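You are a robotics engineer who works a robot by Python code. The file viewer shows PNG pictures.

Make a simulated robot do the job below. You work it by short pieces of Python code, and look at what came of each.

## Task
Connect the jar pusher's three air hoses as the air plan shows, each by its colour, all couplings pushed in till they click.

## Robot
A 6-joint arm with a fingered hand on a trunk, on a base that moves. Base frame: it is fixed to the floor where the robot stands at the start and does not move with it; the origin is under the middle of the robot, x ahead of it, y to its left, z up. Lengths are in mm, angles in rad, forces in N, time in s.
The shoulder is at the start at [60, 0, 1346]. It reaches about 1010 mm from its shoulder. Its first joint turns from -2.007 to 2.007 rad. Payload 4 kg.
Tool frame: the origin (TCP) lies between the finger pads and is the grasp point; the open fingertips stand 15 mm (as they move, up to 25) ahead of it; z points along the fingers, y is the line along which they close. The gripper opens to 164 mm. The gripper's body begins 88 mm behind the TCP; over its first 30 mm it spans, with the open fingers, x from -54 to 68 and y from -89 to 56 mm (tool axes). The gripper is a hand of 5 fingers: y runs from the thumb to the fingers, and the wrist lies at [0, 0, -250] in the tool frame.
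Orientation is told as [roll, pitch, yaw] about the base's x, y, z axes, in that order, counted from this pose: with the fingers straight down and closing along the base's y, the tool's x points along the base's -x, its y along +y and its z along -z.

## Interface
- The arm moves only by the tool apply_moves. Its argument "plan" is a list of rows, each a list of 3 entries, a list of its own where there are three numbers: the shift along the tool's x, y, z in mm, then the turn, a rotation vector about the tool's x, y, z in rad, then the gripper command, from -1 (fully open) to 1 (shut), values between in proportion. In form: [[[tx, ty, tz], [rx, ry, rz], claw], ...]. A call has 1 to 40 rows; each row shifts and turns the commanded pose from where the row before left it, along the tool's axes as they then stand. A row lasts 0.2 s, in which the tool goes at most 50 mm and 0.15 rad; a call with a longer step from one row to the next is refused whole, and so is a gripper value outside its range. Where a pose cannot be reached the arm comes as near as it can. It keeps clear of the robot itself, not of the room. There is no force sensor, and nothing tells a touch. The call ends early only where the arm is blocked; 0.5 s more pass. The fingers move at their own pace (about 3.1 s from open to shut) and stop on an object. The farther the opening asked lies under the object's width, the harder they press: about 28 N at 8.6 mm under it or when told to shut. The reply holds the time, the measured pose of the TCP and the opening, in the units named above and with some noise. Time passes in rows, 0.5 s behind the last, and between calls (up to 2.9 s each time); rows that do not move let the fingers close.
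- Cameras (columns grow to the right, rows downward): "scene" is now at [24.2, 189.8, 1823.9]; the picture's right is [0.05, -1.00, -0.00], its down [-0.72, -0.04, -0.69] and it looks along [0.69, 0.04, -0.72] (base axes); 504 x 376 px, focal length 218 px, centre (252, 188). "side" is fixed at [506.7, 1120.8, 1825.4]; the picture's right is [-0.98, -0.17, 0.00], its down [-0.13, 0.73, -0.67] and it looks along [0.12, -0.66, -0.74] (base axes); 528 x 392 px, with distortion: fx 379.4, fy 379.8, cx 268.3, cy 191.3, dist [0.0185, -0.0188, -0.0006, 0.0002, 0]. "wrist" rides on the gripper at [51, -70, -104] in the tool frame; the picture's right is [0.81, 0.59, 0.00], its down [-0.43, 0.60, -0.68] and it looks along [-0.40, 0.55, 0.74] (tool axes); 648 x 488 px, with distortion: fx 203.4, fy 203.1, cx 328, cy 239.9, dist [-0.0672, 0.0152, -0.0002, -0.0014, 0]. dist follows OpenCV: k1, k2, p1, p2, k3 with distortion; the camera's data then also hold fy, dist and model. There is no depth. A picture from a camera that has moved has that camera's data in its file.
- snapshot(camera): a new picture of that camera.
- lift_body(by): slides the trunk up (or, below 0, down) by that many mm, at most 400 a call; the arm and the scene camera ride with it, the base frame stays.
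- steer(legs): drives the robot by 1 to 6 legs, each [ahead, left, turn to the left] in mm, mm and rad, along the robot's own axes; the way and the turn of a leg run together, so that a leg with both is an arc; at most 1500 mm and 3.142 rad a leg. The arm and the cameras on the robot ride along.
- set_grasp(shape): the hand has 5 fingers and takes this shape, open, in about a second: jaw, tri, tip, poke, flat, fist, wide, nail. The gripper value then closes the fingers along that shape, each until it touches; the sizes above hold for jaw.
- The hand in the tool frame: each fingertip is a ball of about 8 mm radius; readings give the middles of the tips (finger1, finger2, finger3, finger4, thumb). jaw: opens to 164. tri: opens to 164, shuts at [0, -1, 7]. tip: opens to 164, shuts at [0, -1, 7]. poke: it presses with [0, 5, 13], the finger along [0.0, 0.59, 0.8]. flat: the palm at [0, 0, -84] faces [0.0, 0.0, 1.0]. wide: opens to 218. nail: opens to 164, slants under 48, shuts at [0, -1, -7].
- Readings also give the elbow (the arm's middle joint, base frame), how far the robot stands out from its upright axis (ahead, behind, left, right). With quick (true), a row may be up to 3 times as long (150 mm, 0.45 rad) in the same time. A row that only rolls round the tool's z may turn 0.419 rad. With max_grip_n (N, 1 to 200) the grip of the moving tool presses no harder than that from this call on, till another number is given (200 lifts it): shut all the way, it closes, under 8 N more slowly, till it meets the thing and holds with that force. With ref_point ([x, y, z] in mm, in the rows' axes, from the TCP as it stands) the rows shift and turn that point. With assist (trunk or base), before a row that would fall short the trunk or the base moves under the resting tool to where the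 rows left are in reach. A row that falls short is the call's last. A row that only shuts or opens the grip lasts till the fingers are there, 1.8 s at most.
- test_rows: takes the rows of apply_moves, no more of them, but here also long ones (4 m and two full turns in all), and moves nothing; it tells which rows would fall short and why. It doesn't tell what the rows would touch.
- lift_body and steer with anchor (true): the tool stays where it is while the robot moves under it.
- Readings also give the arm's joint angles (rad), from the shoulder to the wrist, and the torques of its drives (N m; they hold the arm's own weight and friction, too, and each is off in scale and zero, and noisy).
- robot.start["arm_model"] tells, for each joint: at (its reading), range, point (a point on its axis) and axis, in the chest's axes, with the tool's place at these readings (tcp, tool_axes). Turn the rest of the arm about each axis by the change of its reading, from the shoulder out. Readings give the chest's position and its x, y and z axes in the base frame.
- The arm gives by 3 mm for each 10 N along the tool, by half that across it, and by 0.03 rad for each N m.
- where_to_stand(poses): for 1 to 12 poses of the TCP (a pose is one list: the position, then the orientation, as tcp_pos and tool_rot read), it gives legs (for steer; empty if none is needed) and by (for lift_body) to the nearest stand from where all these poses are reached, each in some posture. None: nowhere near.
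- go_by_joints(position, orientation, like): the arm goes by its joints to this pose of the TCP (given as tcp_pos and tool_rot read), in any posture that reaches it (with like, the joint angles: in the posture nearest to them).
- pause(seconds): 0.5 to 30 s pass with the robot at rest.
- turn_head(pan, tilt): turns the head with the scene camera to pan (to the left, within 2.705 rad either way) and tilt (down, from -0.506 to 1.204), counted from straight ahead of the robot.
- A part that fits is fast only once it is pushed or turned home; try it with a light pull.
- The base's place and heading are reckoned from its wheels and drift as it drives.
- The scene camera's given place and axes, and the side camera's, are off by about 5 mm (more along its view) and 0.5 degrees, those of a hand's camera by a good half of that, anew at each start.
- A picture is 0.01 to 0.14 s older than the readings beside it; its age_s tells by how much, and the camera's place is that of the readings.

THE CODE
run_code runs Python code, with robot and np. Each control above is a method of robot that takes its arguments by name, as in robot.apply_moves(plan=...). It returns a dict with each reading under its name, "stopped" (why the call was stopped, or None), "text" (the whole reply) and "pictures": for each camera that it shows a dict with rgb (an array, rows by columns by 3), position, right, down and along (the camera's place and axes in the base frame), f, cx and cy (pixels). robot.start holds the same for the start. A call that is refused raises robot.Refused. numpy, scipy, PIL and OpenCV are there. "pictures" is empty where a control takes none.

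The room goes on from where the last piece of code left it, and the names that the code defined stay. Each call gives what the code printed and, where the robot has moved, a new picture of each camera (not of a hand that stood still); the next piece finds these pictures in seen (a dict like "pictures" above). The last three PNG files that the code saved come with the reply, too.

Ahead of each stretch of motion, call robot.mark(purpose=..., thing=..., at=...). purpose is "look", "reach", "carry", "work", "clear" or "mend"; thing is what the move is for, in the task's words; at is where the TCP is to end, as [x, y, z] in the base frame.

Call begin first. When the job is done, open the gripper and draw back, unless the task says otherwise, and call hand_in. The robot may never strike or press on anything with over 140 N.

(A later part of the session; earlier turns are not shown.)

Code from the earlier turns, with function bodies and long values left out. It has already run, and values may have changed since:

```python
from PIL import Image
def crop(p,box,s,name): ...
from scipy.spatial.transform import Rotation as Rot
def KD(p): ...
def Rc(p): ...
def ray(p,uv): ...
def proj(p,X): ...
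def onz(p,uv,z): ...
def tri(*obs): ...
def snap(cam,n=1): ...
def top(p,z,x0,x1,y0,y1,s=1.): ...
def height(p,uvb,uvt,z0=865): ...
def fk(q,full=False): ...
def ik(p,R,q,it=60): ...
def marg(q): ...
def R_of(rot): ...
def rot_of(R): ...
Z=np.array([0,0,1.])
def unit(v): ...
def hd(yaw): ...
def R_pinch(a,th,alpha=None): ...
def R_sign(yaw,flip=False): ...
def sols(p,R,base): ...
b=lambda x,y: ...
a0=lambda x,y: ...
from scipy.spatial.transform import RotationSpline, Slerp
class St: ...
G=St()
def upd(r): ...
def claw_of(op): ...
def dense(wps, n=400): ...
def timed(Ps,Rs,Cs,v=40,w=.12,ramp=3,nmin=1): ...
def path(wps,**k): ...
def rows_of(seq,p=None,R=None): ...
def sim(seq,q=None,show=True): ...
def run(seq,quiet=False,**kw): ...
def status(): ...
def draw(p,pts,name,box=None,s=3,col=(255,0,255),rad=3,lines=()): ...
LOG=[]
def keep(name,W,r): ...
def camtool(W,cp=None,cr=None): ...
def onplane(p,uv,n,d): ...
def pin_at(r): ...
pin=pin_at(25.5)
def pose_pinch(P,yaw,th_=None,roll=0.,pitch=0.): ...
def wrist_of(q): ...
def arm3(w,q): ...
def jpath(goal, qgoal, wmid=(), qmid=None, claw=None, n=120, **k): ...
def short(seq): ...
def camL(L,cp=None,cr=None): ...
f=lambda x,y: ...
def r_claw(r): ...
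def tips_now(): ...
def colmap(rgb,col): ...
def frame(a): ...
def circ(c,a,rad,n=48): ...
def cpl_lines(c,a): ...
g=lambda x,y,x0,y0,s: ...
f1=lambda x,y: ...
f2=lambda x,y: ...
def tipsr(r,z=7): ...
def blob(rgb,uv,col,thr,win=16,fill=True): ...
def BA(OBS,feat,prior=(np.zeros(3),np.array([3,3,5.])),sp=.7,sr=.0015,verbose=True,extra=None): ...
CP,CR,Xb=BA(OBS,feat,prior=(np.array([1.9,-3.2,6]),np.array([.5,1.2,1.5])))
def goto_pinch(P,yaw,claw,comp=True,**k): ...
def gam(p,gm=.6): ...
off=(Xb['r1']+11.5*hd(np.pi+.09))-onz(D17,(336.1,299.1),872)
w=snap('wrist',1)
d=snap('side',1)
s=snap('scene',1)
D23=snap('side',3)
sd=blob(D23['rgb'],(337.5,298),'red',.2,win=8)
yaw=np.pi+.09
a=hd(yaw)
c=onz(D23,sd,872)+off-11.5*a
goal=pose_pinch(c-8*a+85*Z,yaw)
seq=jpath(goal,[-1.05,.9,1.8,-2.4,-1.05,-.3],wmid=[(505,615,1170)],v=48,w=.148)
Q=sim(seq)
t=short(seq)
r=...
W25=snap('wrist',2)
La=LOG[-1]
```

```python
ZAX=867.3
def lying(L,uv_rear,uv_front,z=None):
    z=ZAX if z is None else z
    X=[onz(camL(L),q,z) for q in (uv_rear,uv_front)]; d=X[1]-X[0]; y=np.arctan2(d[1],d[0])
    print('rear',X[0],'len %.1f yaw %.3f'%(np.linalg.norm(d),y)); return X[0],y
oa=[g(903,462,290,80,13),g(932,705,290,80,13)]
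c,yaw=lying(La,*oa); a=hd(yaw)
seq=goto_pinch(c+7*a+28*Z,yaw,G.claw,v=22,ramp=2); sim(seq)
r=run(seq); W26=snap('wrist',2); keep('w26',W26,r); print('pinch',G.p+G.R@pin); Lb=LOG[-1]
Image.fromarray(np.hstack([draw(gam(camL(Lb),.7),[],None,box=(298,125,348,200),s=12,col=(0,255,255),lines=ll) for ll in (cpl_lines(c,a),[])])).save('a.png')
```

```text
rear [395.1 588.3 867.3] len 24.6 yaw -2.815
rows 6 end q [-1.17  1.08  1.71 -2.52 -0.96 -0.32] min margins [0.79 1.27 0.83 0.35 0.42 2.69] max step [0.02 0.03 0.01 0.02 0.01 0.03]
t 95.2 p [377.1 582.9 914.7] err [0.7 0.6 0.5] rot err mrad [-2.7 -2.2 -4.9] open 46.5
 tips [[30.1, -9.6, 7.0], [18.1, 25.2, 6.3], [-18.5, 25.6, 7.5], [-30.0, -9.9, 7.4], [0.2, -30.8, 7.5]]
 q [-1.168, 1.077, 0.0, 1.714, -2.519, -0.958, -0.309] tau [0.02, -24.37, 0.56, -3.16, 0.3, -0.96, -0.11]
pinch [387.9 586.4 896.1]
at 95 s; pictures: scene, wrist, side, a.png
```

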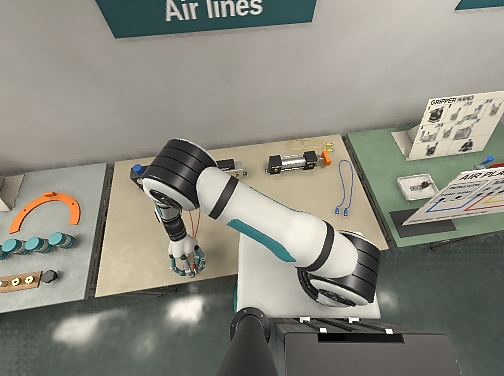

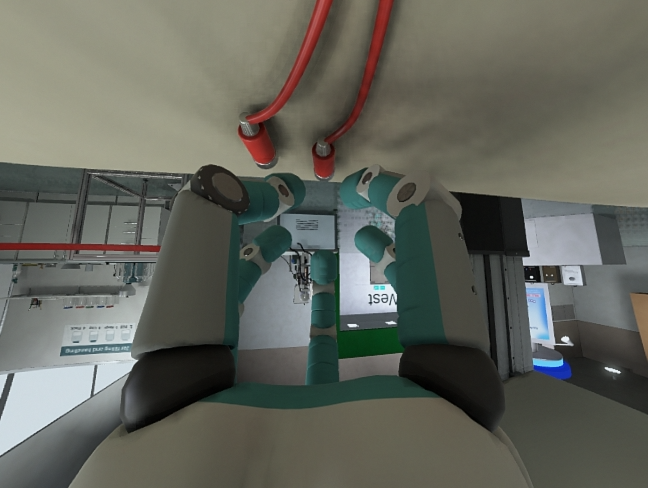

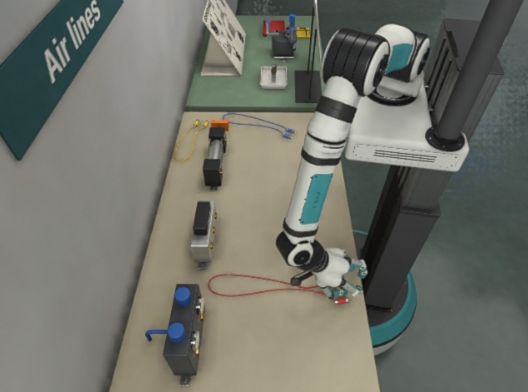

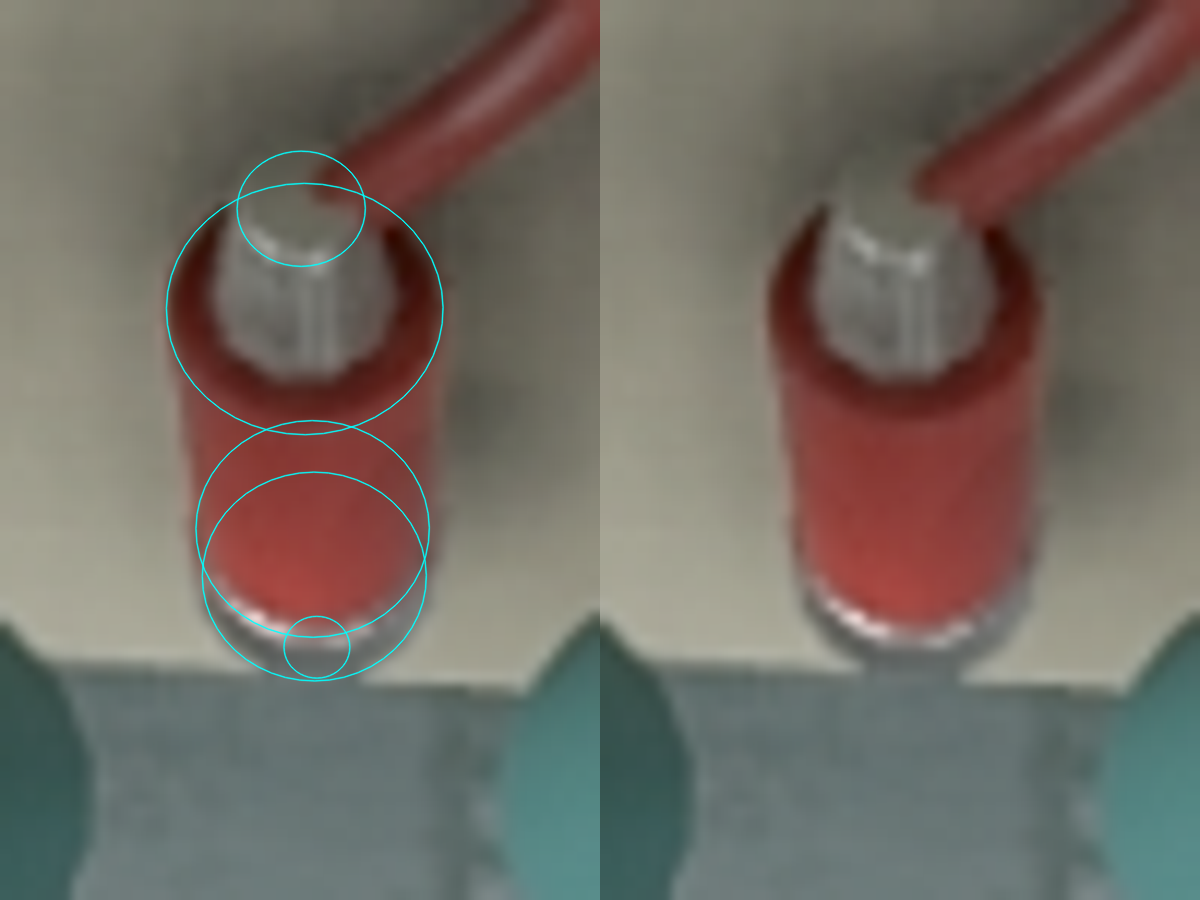

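```python
c,_=lying(Lb,g(305,303,298,125,12),g(314,527,298,125,12)); Pg=c+7*a
r=run(goto_pinch(Pg+3*Z,yaw,G.claw,v=9,ramp=1)); W27=snap('wrist',1); keep('w27',W27,r); print('pinch',G.p+G.R@pin, 'want',Pg)
def show_grip(W,name='a.png',box=(270,160,380,250),s=10,extra=()):
    cam=camL(LOG[-1]); cam['rgb']=W['rgb']; T=G.p+G.tips@G.R.T
    draw(gam(cam),[],name,box=box,s=s,col=(0,255,255),lines=list(extra)+[circ(t,t-cam['position'],8) for t in T[[0,4]]]);
show_grip(W27,extra=cpl_lines(c,a)[:3])
```

```text
rear [395.5 588.4 867.3] len 22.8 yaw -2.812
t 96.2 p [379.5 583.2 888.2] err [ 2.1  1.3 -0.2] rot err mrad [-0.7 -1.3 -3.3] open 46.5
 tips [[28.9, -9.6, 7.3], [18.1, 25.2, 6.3], [-18.5, 25.6, 7.5], [-30.0, -9.9, 7.4], [-0.1, -30.5, 5.8]]
 q [-1.162, 1.143, 0.0, 1.665, -2.513, -0.944, -0.326] tau [1.03, -23.88, 1.03, -1.79, 0.01, -0.57, -0.18]
pinch [390.2 586.8 869.6] want [388.8 586.2 867.3]
at 97 s; pictures: scene, wrist, side, a.png
```

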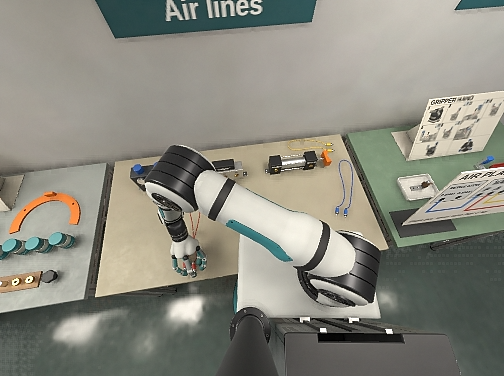

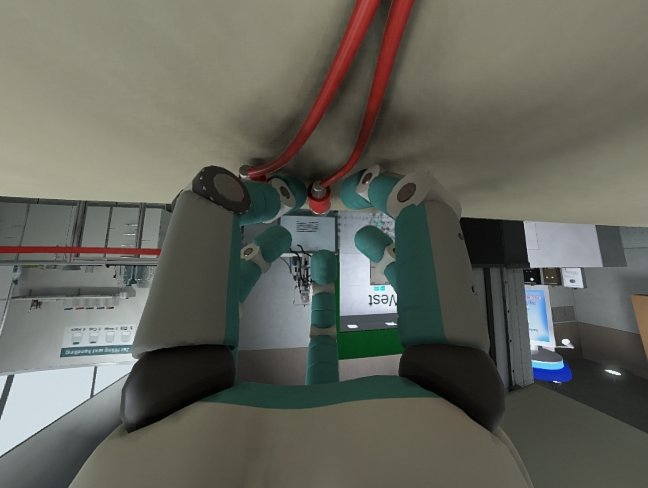

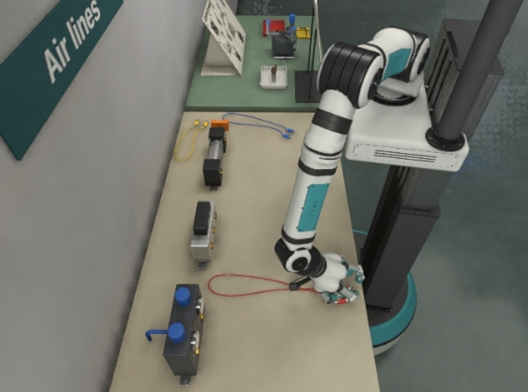

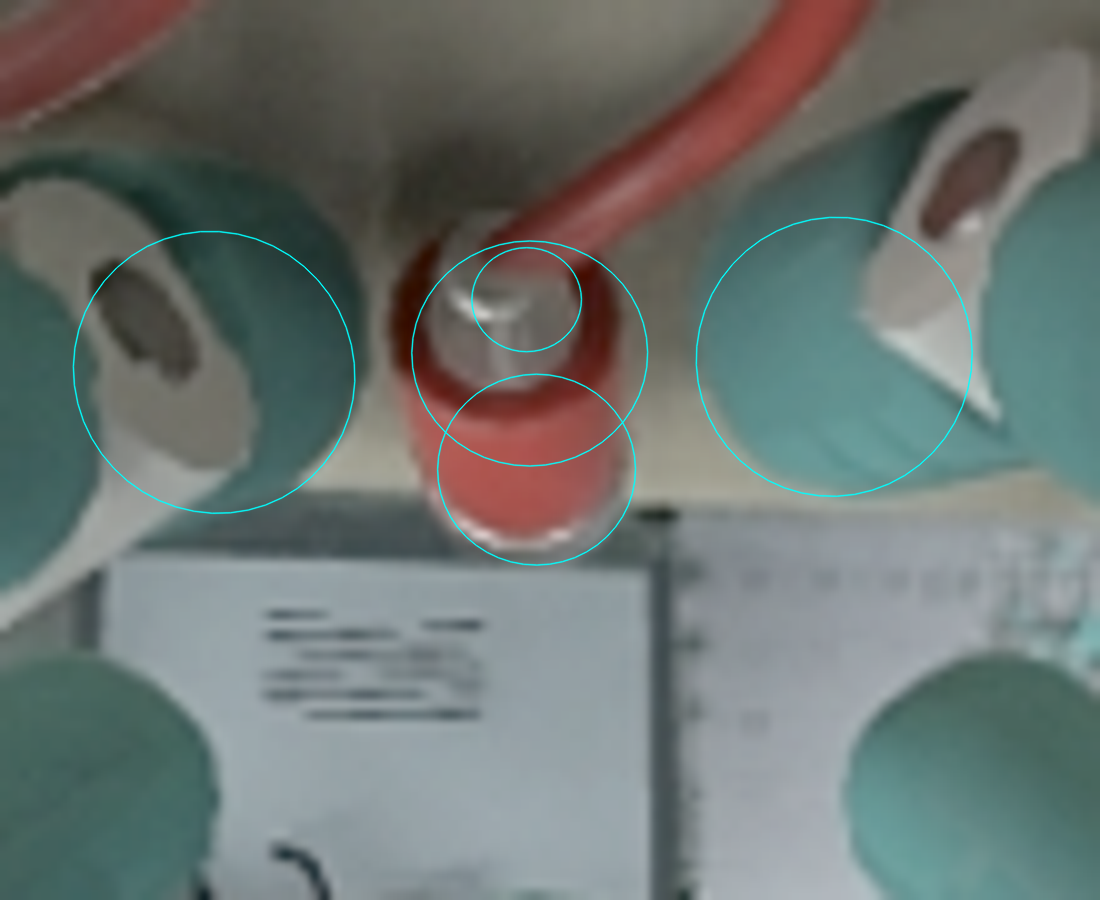

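```python
right=np.cross(Z,a); p0=G.pc+1.5*a-1.0*right
seq=[(p0-2.0*Z,G.Rc,r_claw(27)),(p0-4.0*Z,G.Rc,r_claw(23.5)),(p0-5.3*Z,G.Rc,r_claw(21)),(p0-6*Z,G.Rc,r_claw(19))]
r=run(seq); W28=snap('wrist',1); keep('w28',W28,r); print('pinch',G.p+G.R@pin)
show_grip(W28,box=(280,165,370,250),s=12)
```

```text
t 98.1 p [377.4 582.6 883. ] err [1.7 0.2 0.6] rot err mrad [-4.8 -1.7 -2.2] open 30.1
 tips [[14.9, -0.6, 3.3], [10.6, 14.2, 5.1], [-10.9, 15.1, 5.1], [-15.9, -4.7, 5.2], [0.6, -20.7, 4.8]]
 q [-1.168, 1.159, 0.0, 1.658, -2.508, -0.939, -0.326] tau [-0.38, -22.64, 1.22, -2.69, 0.29, -0.42, -0.21]
pinch [388.1 586.1 864.4]
at 99 s; pictures: scene, wrist, side, a.png
```

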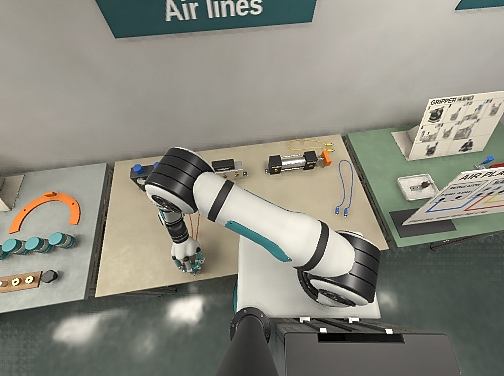

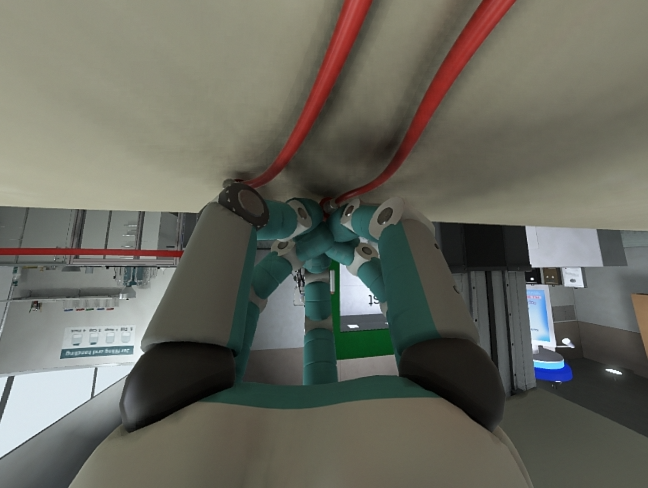

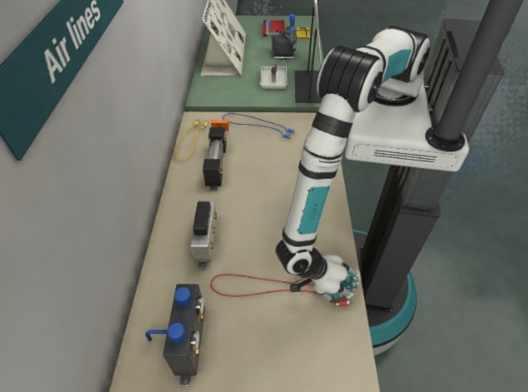

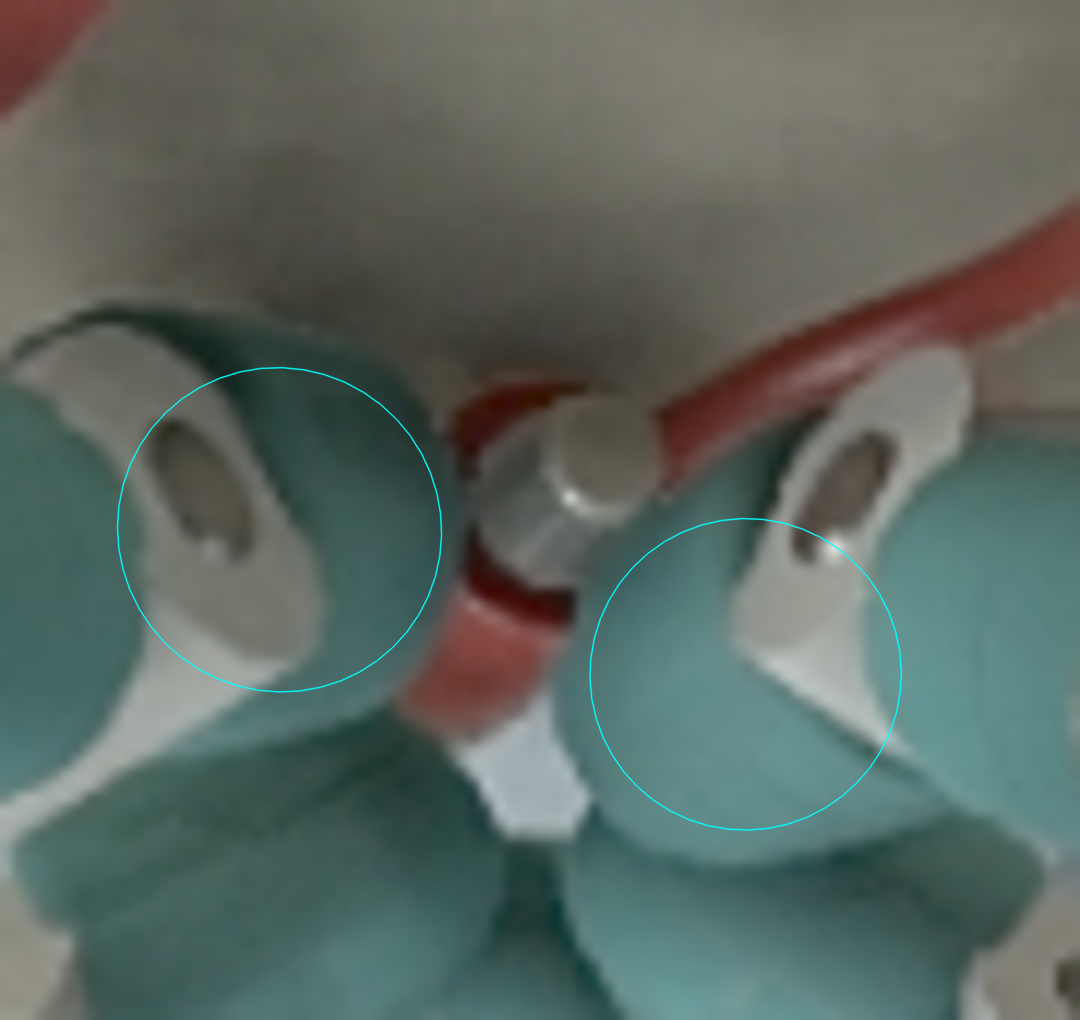

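```python
W29=snap('wrist',2); D29=snap('side',4)
draw(gam(W29,.55),[],'a.png',box=(280,175,370,275),s=10);
draw(D29,[],'b.png',box=(305,255,375,315),s=14);
print(tips_now())
```

```text
[[ 11.3   0.4   0.5]
 [  9.2  12.9   4.7]
 [ -8.1  11.3   4.3]
 [-12.1  -4.1   5. ]
 [  1.7 -20.8   5.2]]
at 102 s; pictures: scene, wrist, side, a.png, b.png
```

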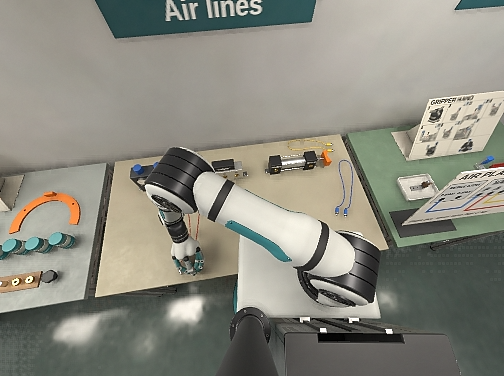

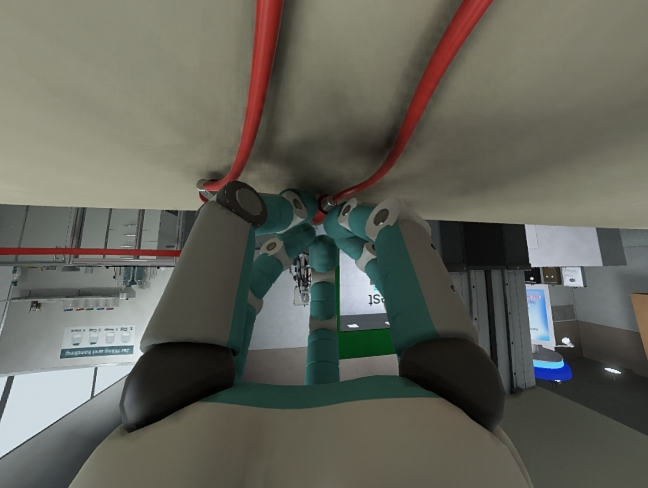

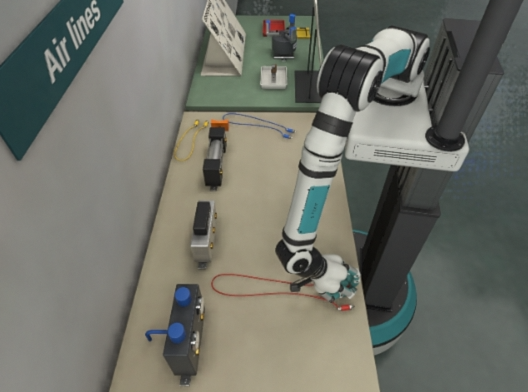

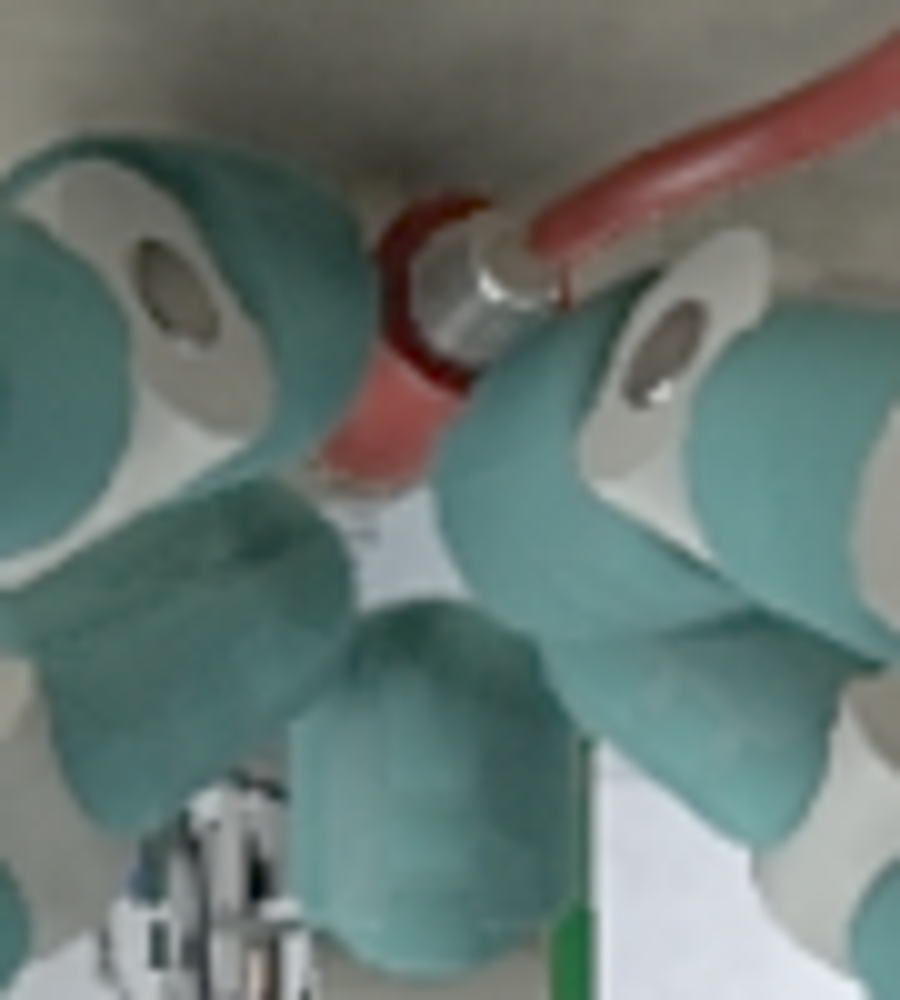

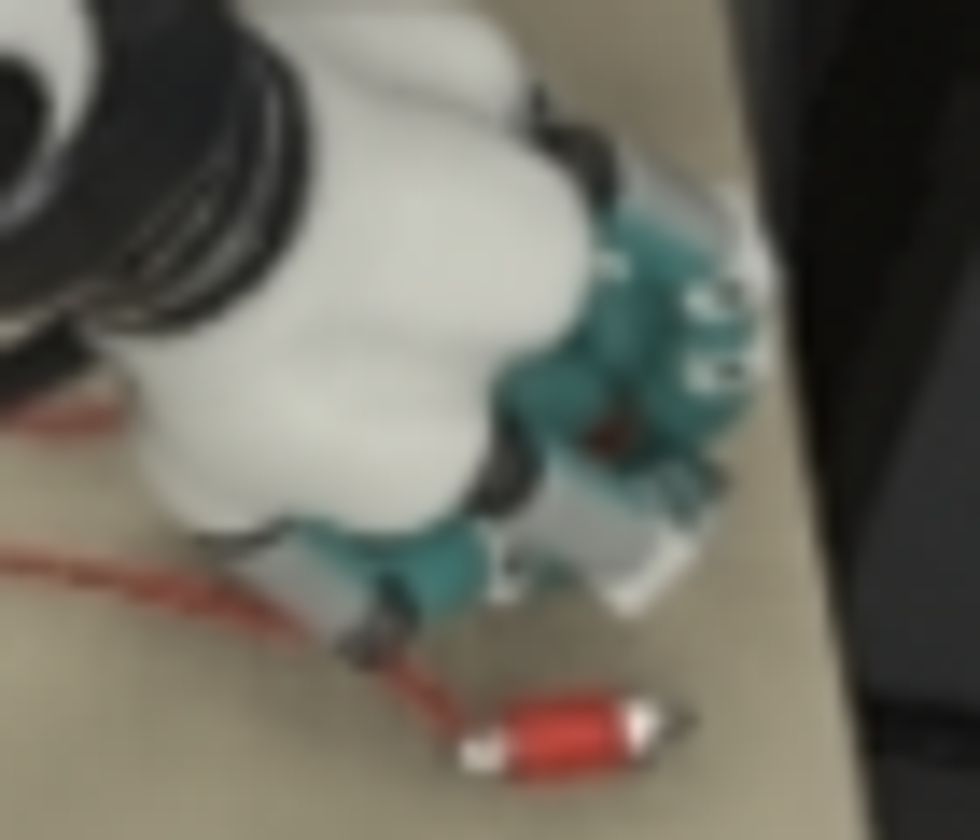

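```python
p0=G.pc.copy()
seq=[(p0+2.5*Z,G.Rc,r_claw(31)),(p0+5.5*Z,G.Rc,r_claw(31)),(p0+7.4*Z,G.Rc,r_claw(31))]
r=run(seq); W30=snap('wrist',1); keep('w30',W30,r); print('pinch',G.p+G.R@pin)
show_grip(W30,extra=cpl_lines(c,a)[:3])
```

```text
t 102.9 p [376.5 582.3 890.5] err [ 0.8 -0.1  0.7] rot err mrad [-4.8 -1.7 -2.2] open 47.3
 tips [[29.6, -10.5, 6.7], [17.8, 24.9, 7.2], [-17.8, 25.1, 7.1], [-29.9, -9.3, 7.6], [-0.7, -32.8, 6.1]]
 q [-1.169, 1.14, 0.0, 1.672, -2.51, -0.942, -0.323] tau [1.41, -23.63, 0.95, -3.02, 0.09, -0.53, -0.22]
pinch [387.2 585.8 871.9]
at 103 s; pictures: scene, wrist, side, a.png
```

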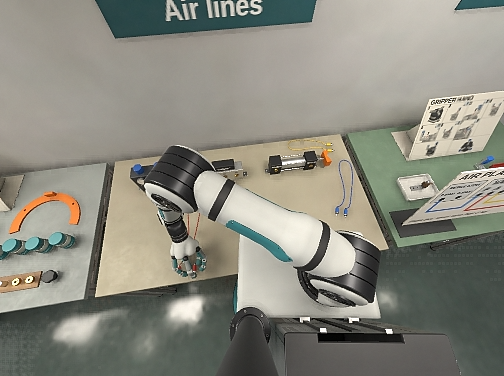

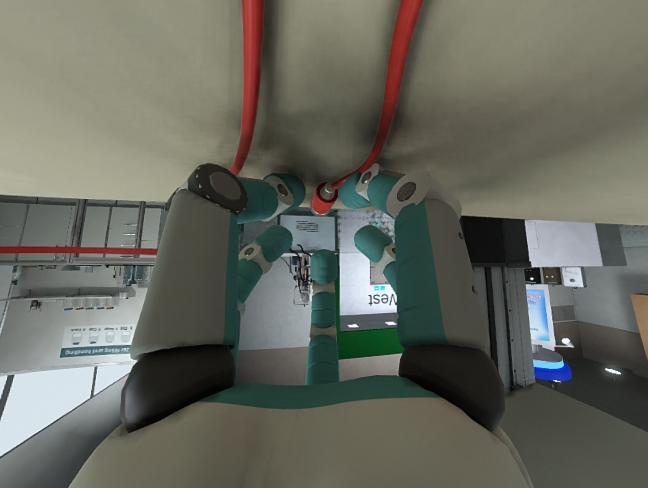

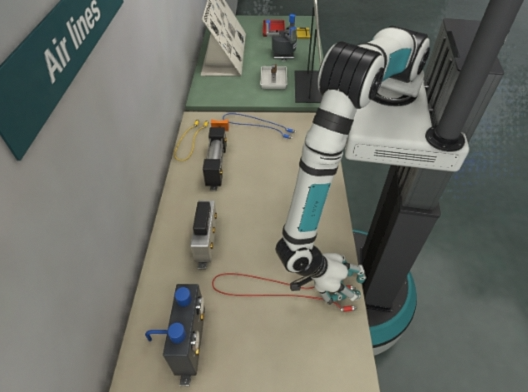

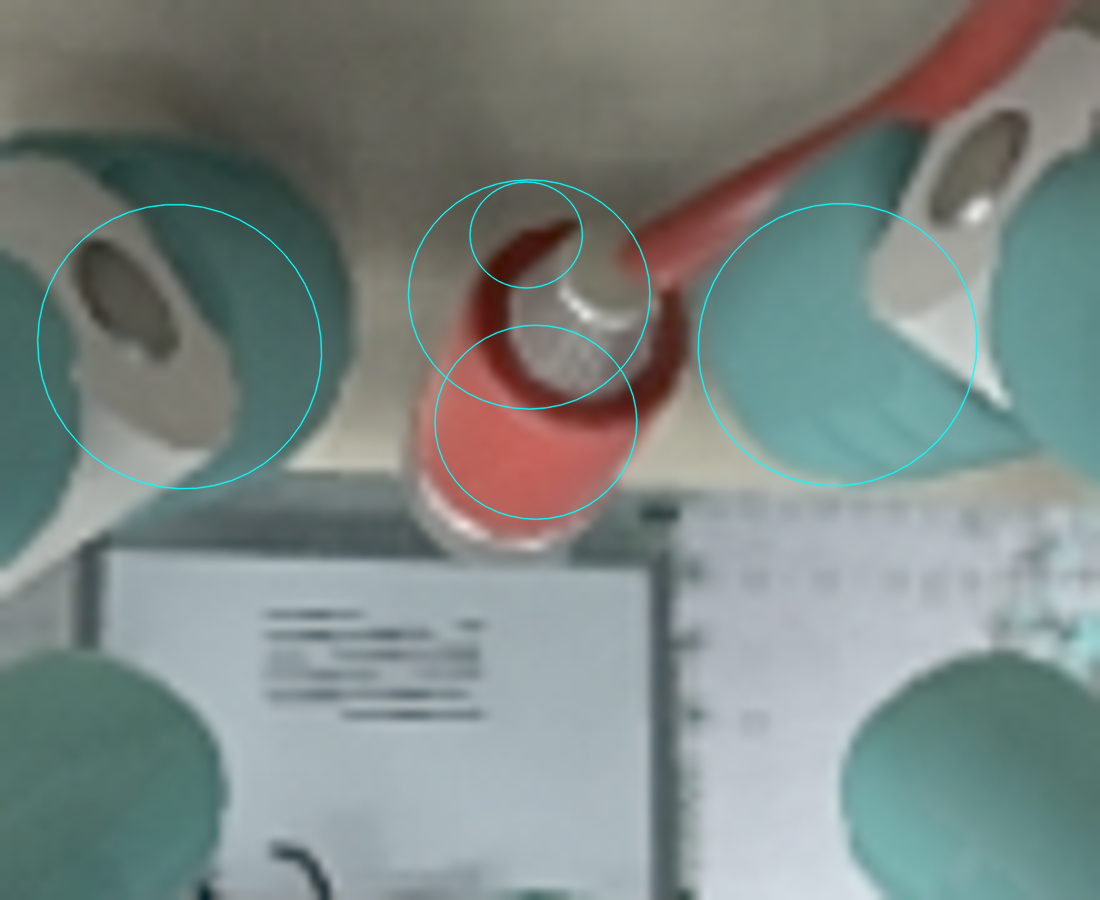

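```python
L_=LOG[-1]
c,yaw2=lying(L_,g(578,322,270,160,10),g(515,443,270,160,10))
yaw=yaw2 if abs(yaw2-yaw)<.4 else yaw; a=hd(yaw); Pg=c+6.5*a
p,R=pose_pinch(Pg+4.8*Z,yaw); p=p-(G.p-G.pc)
seq=path([((p+G.pc)/2+2.5*Z,Slerp([0,1],Rot.from_matrix([G.Rc,R]))(.5).as_matrix(),G.claw),(p,R,G.claw)],v=6,w=.06,ramp=1); sim(seq)
r=run(seq); W31=snap('wrist',1); keep('w31',W31,r); print('pinch',G.p+G.R@pin,'want',Pg)
show_grip(W31,extra=cpl_lines(c,a)[:3])
```

```text
rear [392.1 584.4 867.3] len 23.1 yaw -2.999
rows 5 end q [-1.13  1.11  1.75 -2.36 -0.87 -0.33] min margins [0.79 1.43 0.81 0.35 0.47 2.67] max step [0.01 0.01 0.02 0.04 0.02 0.  ]
t 107.8 p [376.9 583.6 890.7] err [3.3 1.7 0.7] rot err mrad [-0.1 -0.6 -2.5] open 44.5
 tips [[29.4, -10.4, 7.4], [17.8, 24.9, 7.2], [-17.8, 25.1, 7.1], [-29.9, -9.3, 7.6], [-0.2, -29.5, 7.1]]
 q [-1.133, 1.112, 0.0, 1.758, -2.361, -0.867, -0.332] tau [0.6, -23.94, 0.96, -1.99, 0.1, -0.77, -0.19]
pinch [388.1 585.2 872.1] want [385.7 583.4 867.3]
at 108 s; pictures: scene, wrist, side, a.png
```

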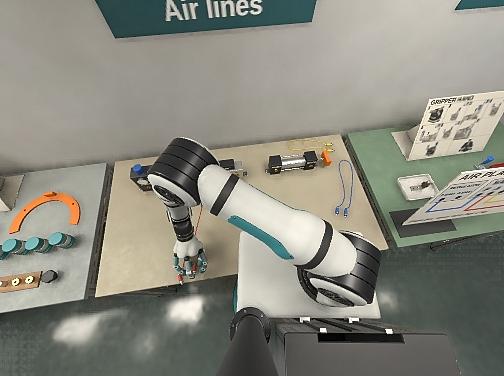

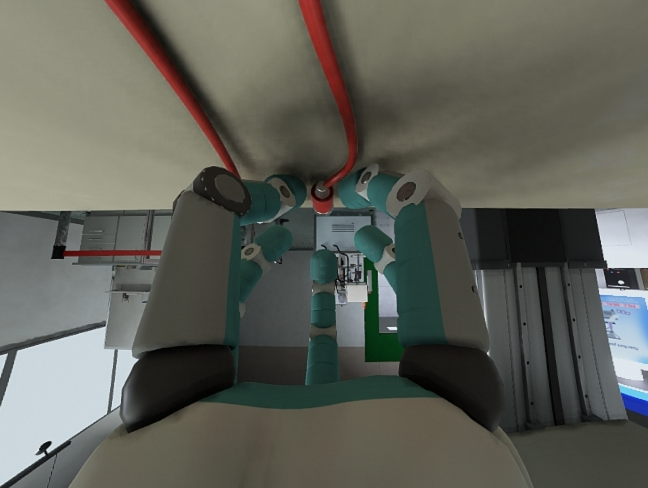

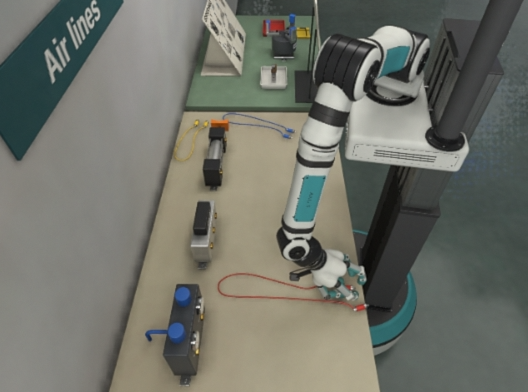

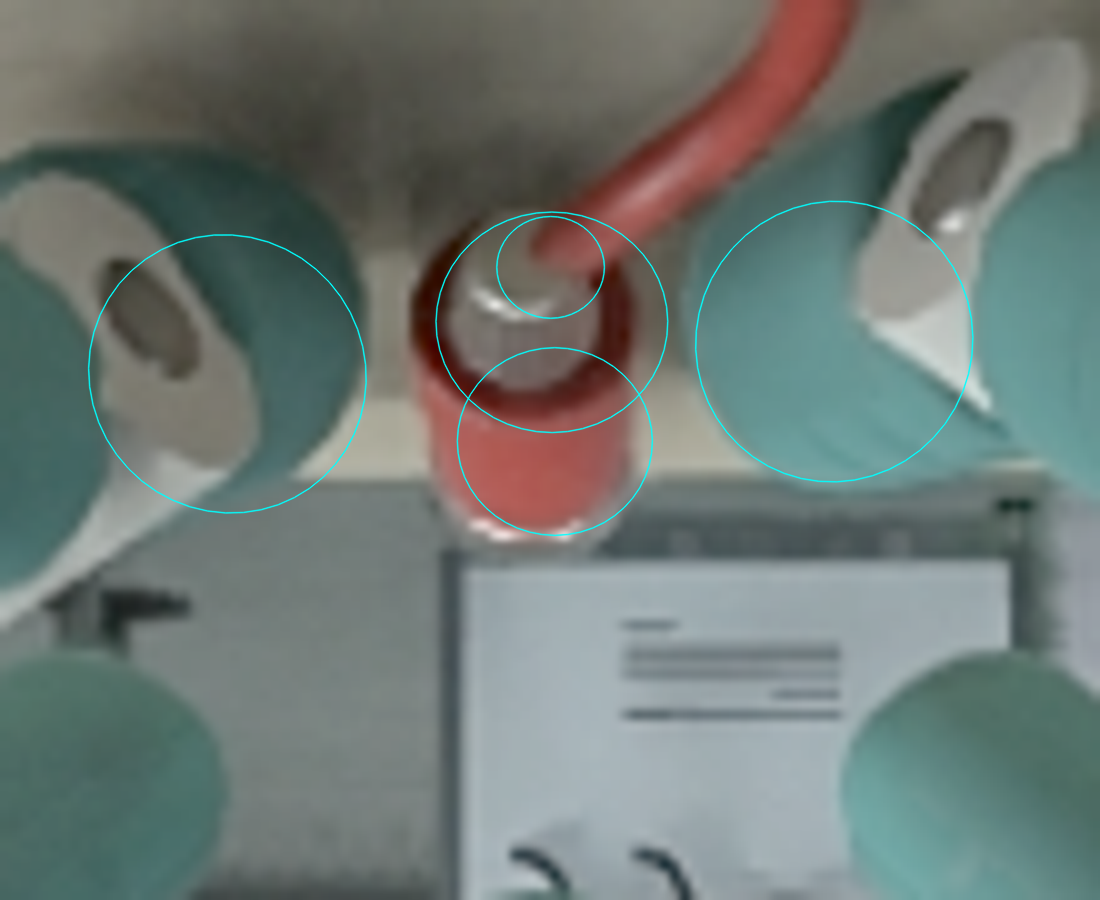

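```python
p0=G.pc+3*a
seq=[(p0-k*Z,G.Rc,1.) for k in (1.2,2.4,3.6,4.6,5.0,5.0)]
r=run(seq,max_grip_n=6); W32=snap('wrist',1); keep('w32',W32,r); print('pinch',G.p+G.R@pin)
show_grip(W32,box=(280,165,370,250),s=12)
```

```text
t 111.1 p [372.9 581.1 885.3] err [ 2.2 -0.4  0.3] rot err mrad [-0.9 -1.2 -2.5] open 5.4
 tips [[24.4, -5.0, 6.1], [8.7, 10.2, 7.2], [-6.3, 9.0, 8.1], [-9.9, -3.0, 8.2], [-0.2, -13.3, 9.3]]
 q [-1.138, 1.124, 0.0, 1.756, -2.353, -0.862, -0.339] tau [-0.26, -22.48, 1.23, -1.55, 0.12, -0.73, -0.21]
pinch [384.1 582.7 866.7]
at 111 s; pictures: scene, wrist, side, a.png
```

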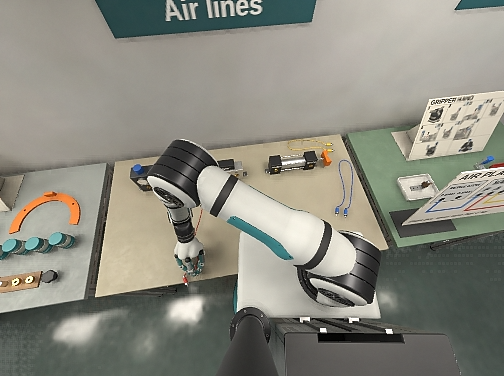

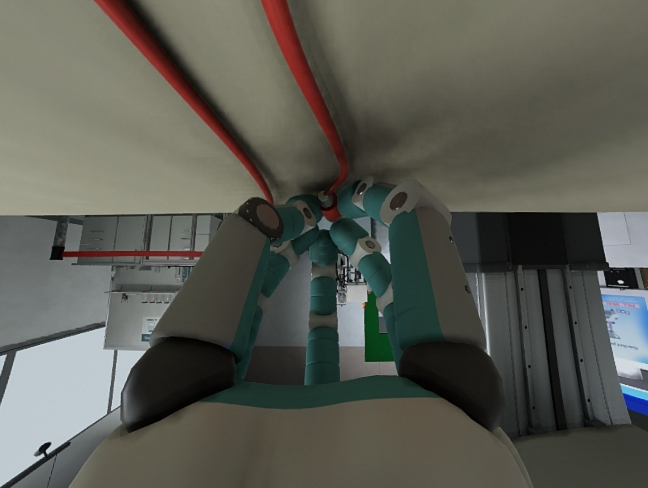

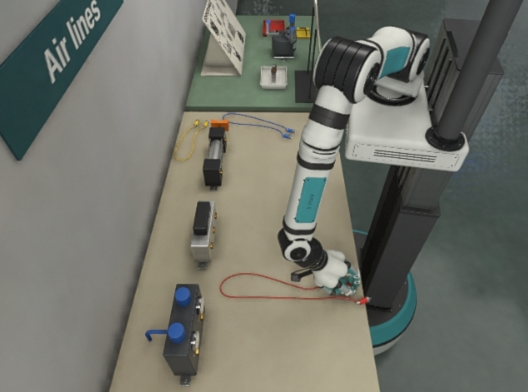

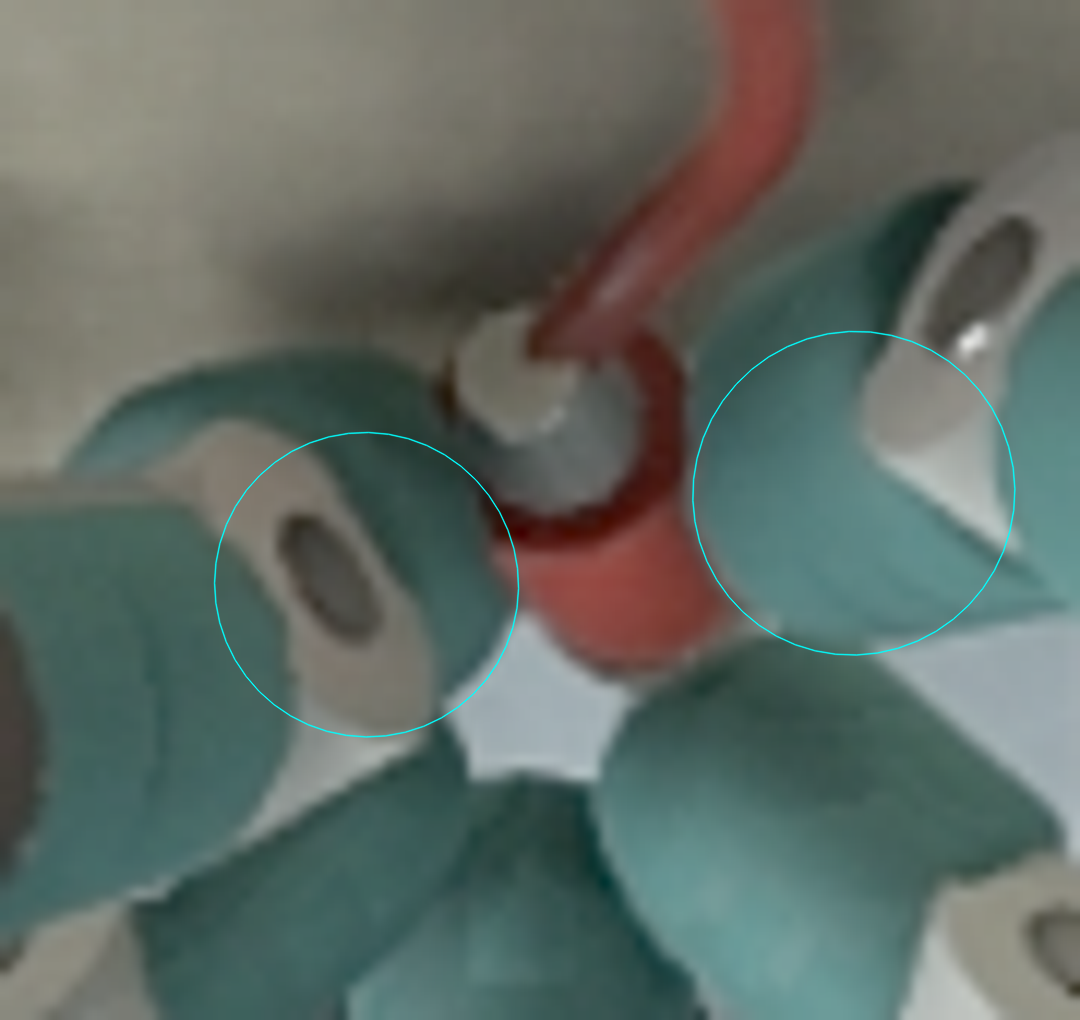

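```python
robot.mark(purpose='carry',thing='red hose coupling to the pusher port BACK',at=[815,65,925])
r=run(path([(G.pc+20*Z-20*a,G.Rc,1)],v=8,ramp=1)); W33=snap('wrist',1); keep('w33',W33,r); print('pinch',G.p+G.R@pin)
D33=snap('side',2)
Image.fromarray(np.hstack([draw(gam(w),[],None,box=(298,175,358,245),s=10) for w in (W32,W33)])).save('a.png')
draw(D33,[],'b.png',box=(305,255,385,320),s=12);
```

```text
t 112.6 p [392.7 584.3 903.3] err [ 2.2 -0.1 -1.7] rot err mrad [-0.9 -1.2 -5.5] open 2.8
 tips [[20.8, -7.0, 5.7], [6.3, 5.1, 5.8], [-4.8, 10.0, 8.3], [-8.9, -1.3, 8.9], [0.2, -9.8, 8.2]]
 q [-1.103, 1.086, 0.0, 1.754, -2.402, -0.897, -0.312] tau [-0.32, -23.91, 0.78, -2.62, 0.16, -1.06, -0.14]
pinch [403.9 585.8 884.7]
at 113 s; pictures: scene, wrist, side, a.png, b.png
```

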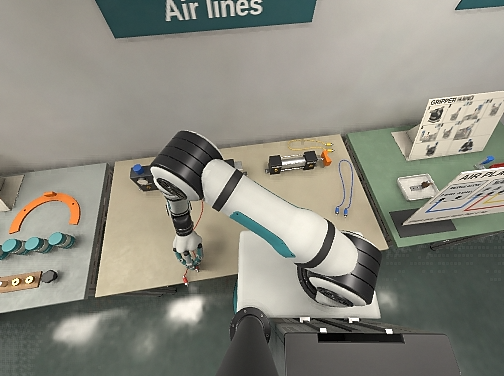

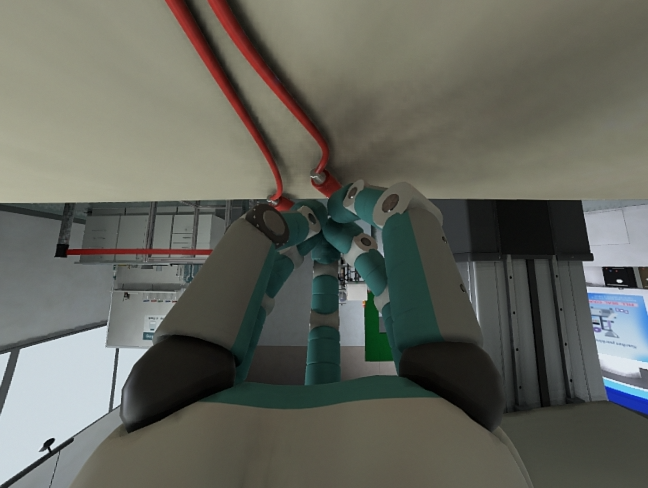

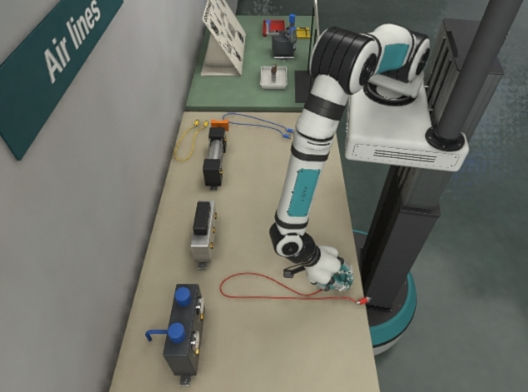

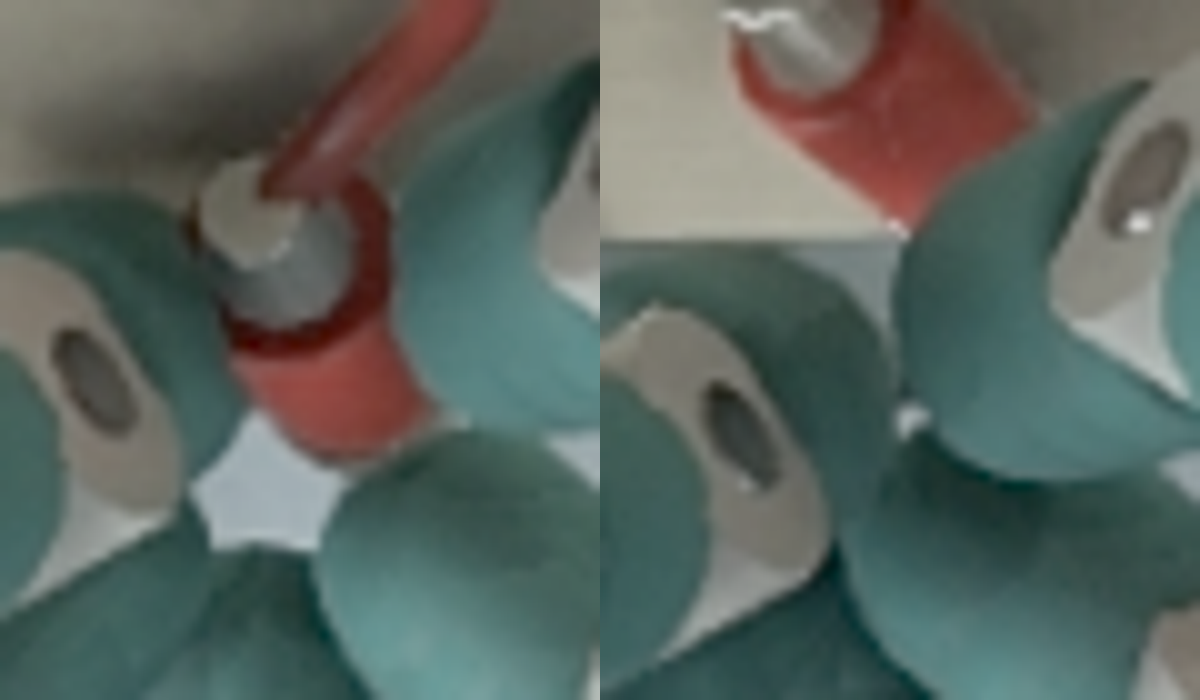

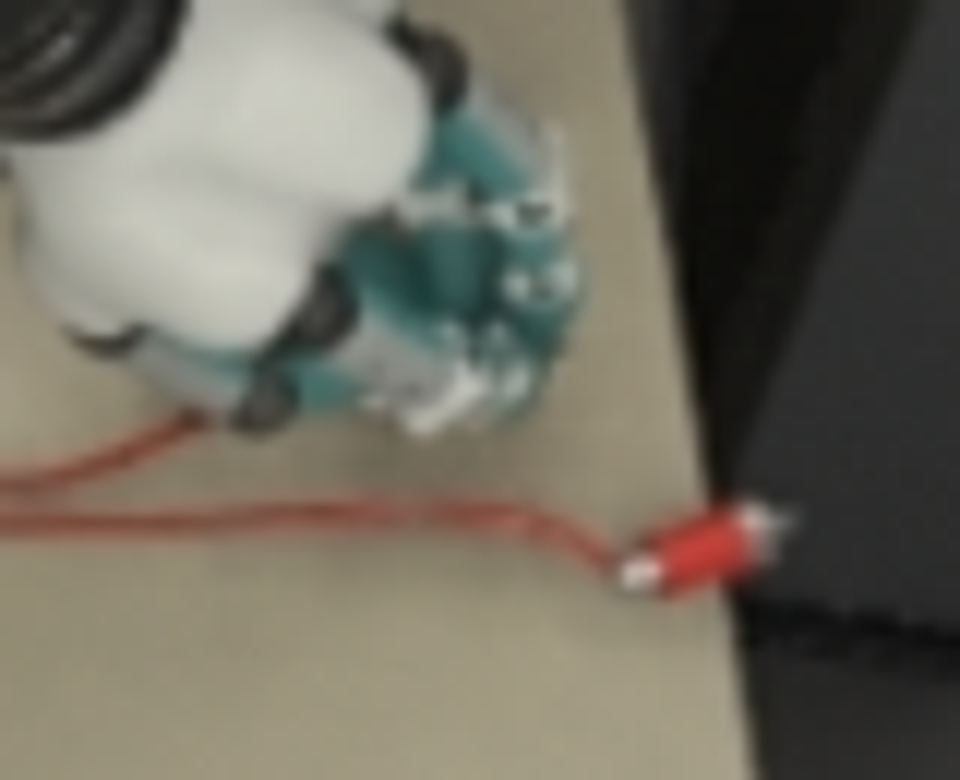

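```python
W34=snap('wrist',2); S34=snap('scene',3); D34=snap('side',3); keep('w34',W34,r)
draw(gam(W34,.7),[],'a.png',box=(255,160,355,225),s=12);
draw(S34,[],'b.png',box=(165,240,225,300),s=14);
draw(D34,[],'c.png',box=(340,280,385,320),s=20);
```

```text
at 113 s; pictures: a.png, b.png, c.png
```

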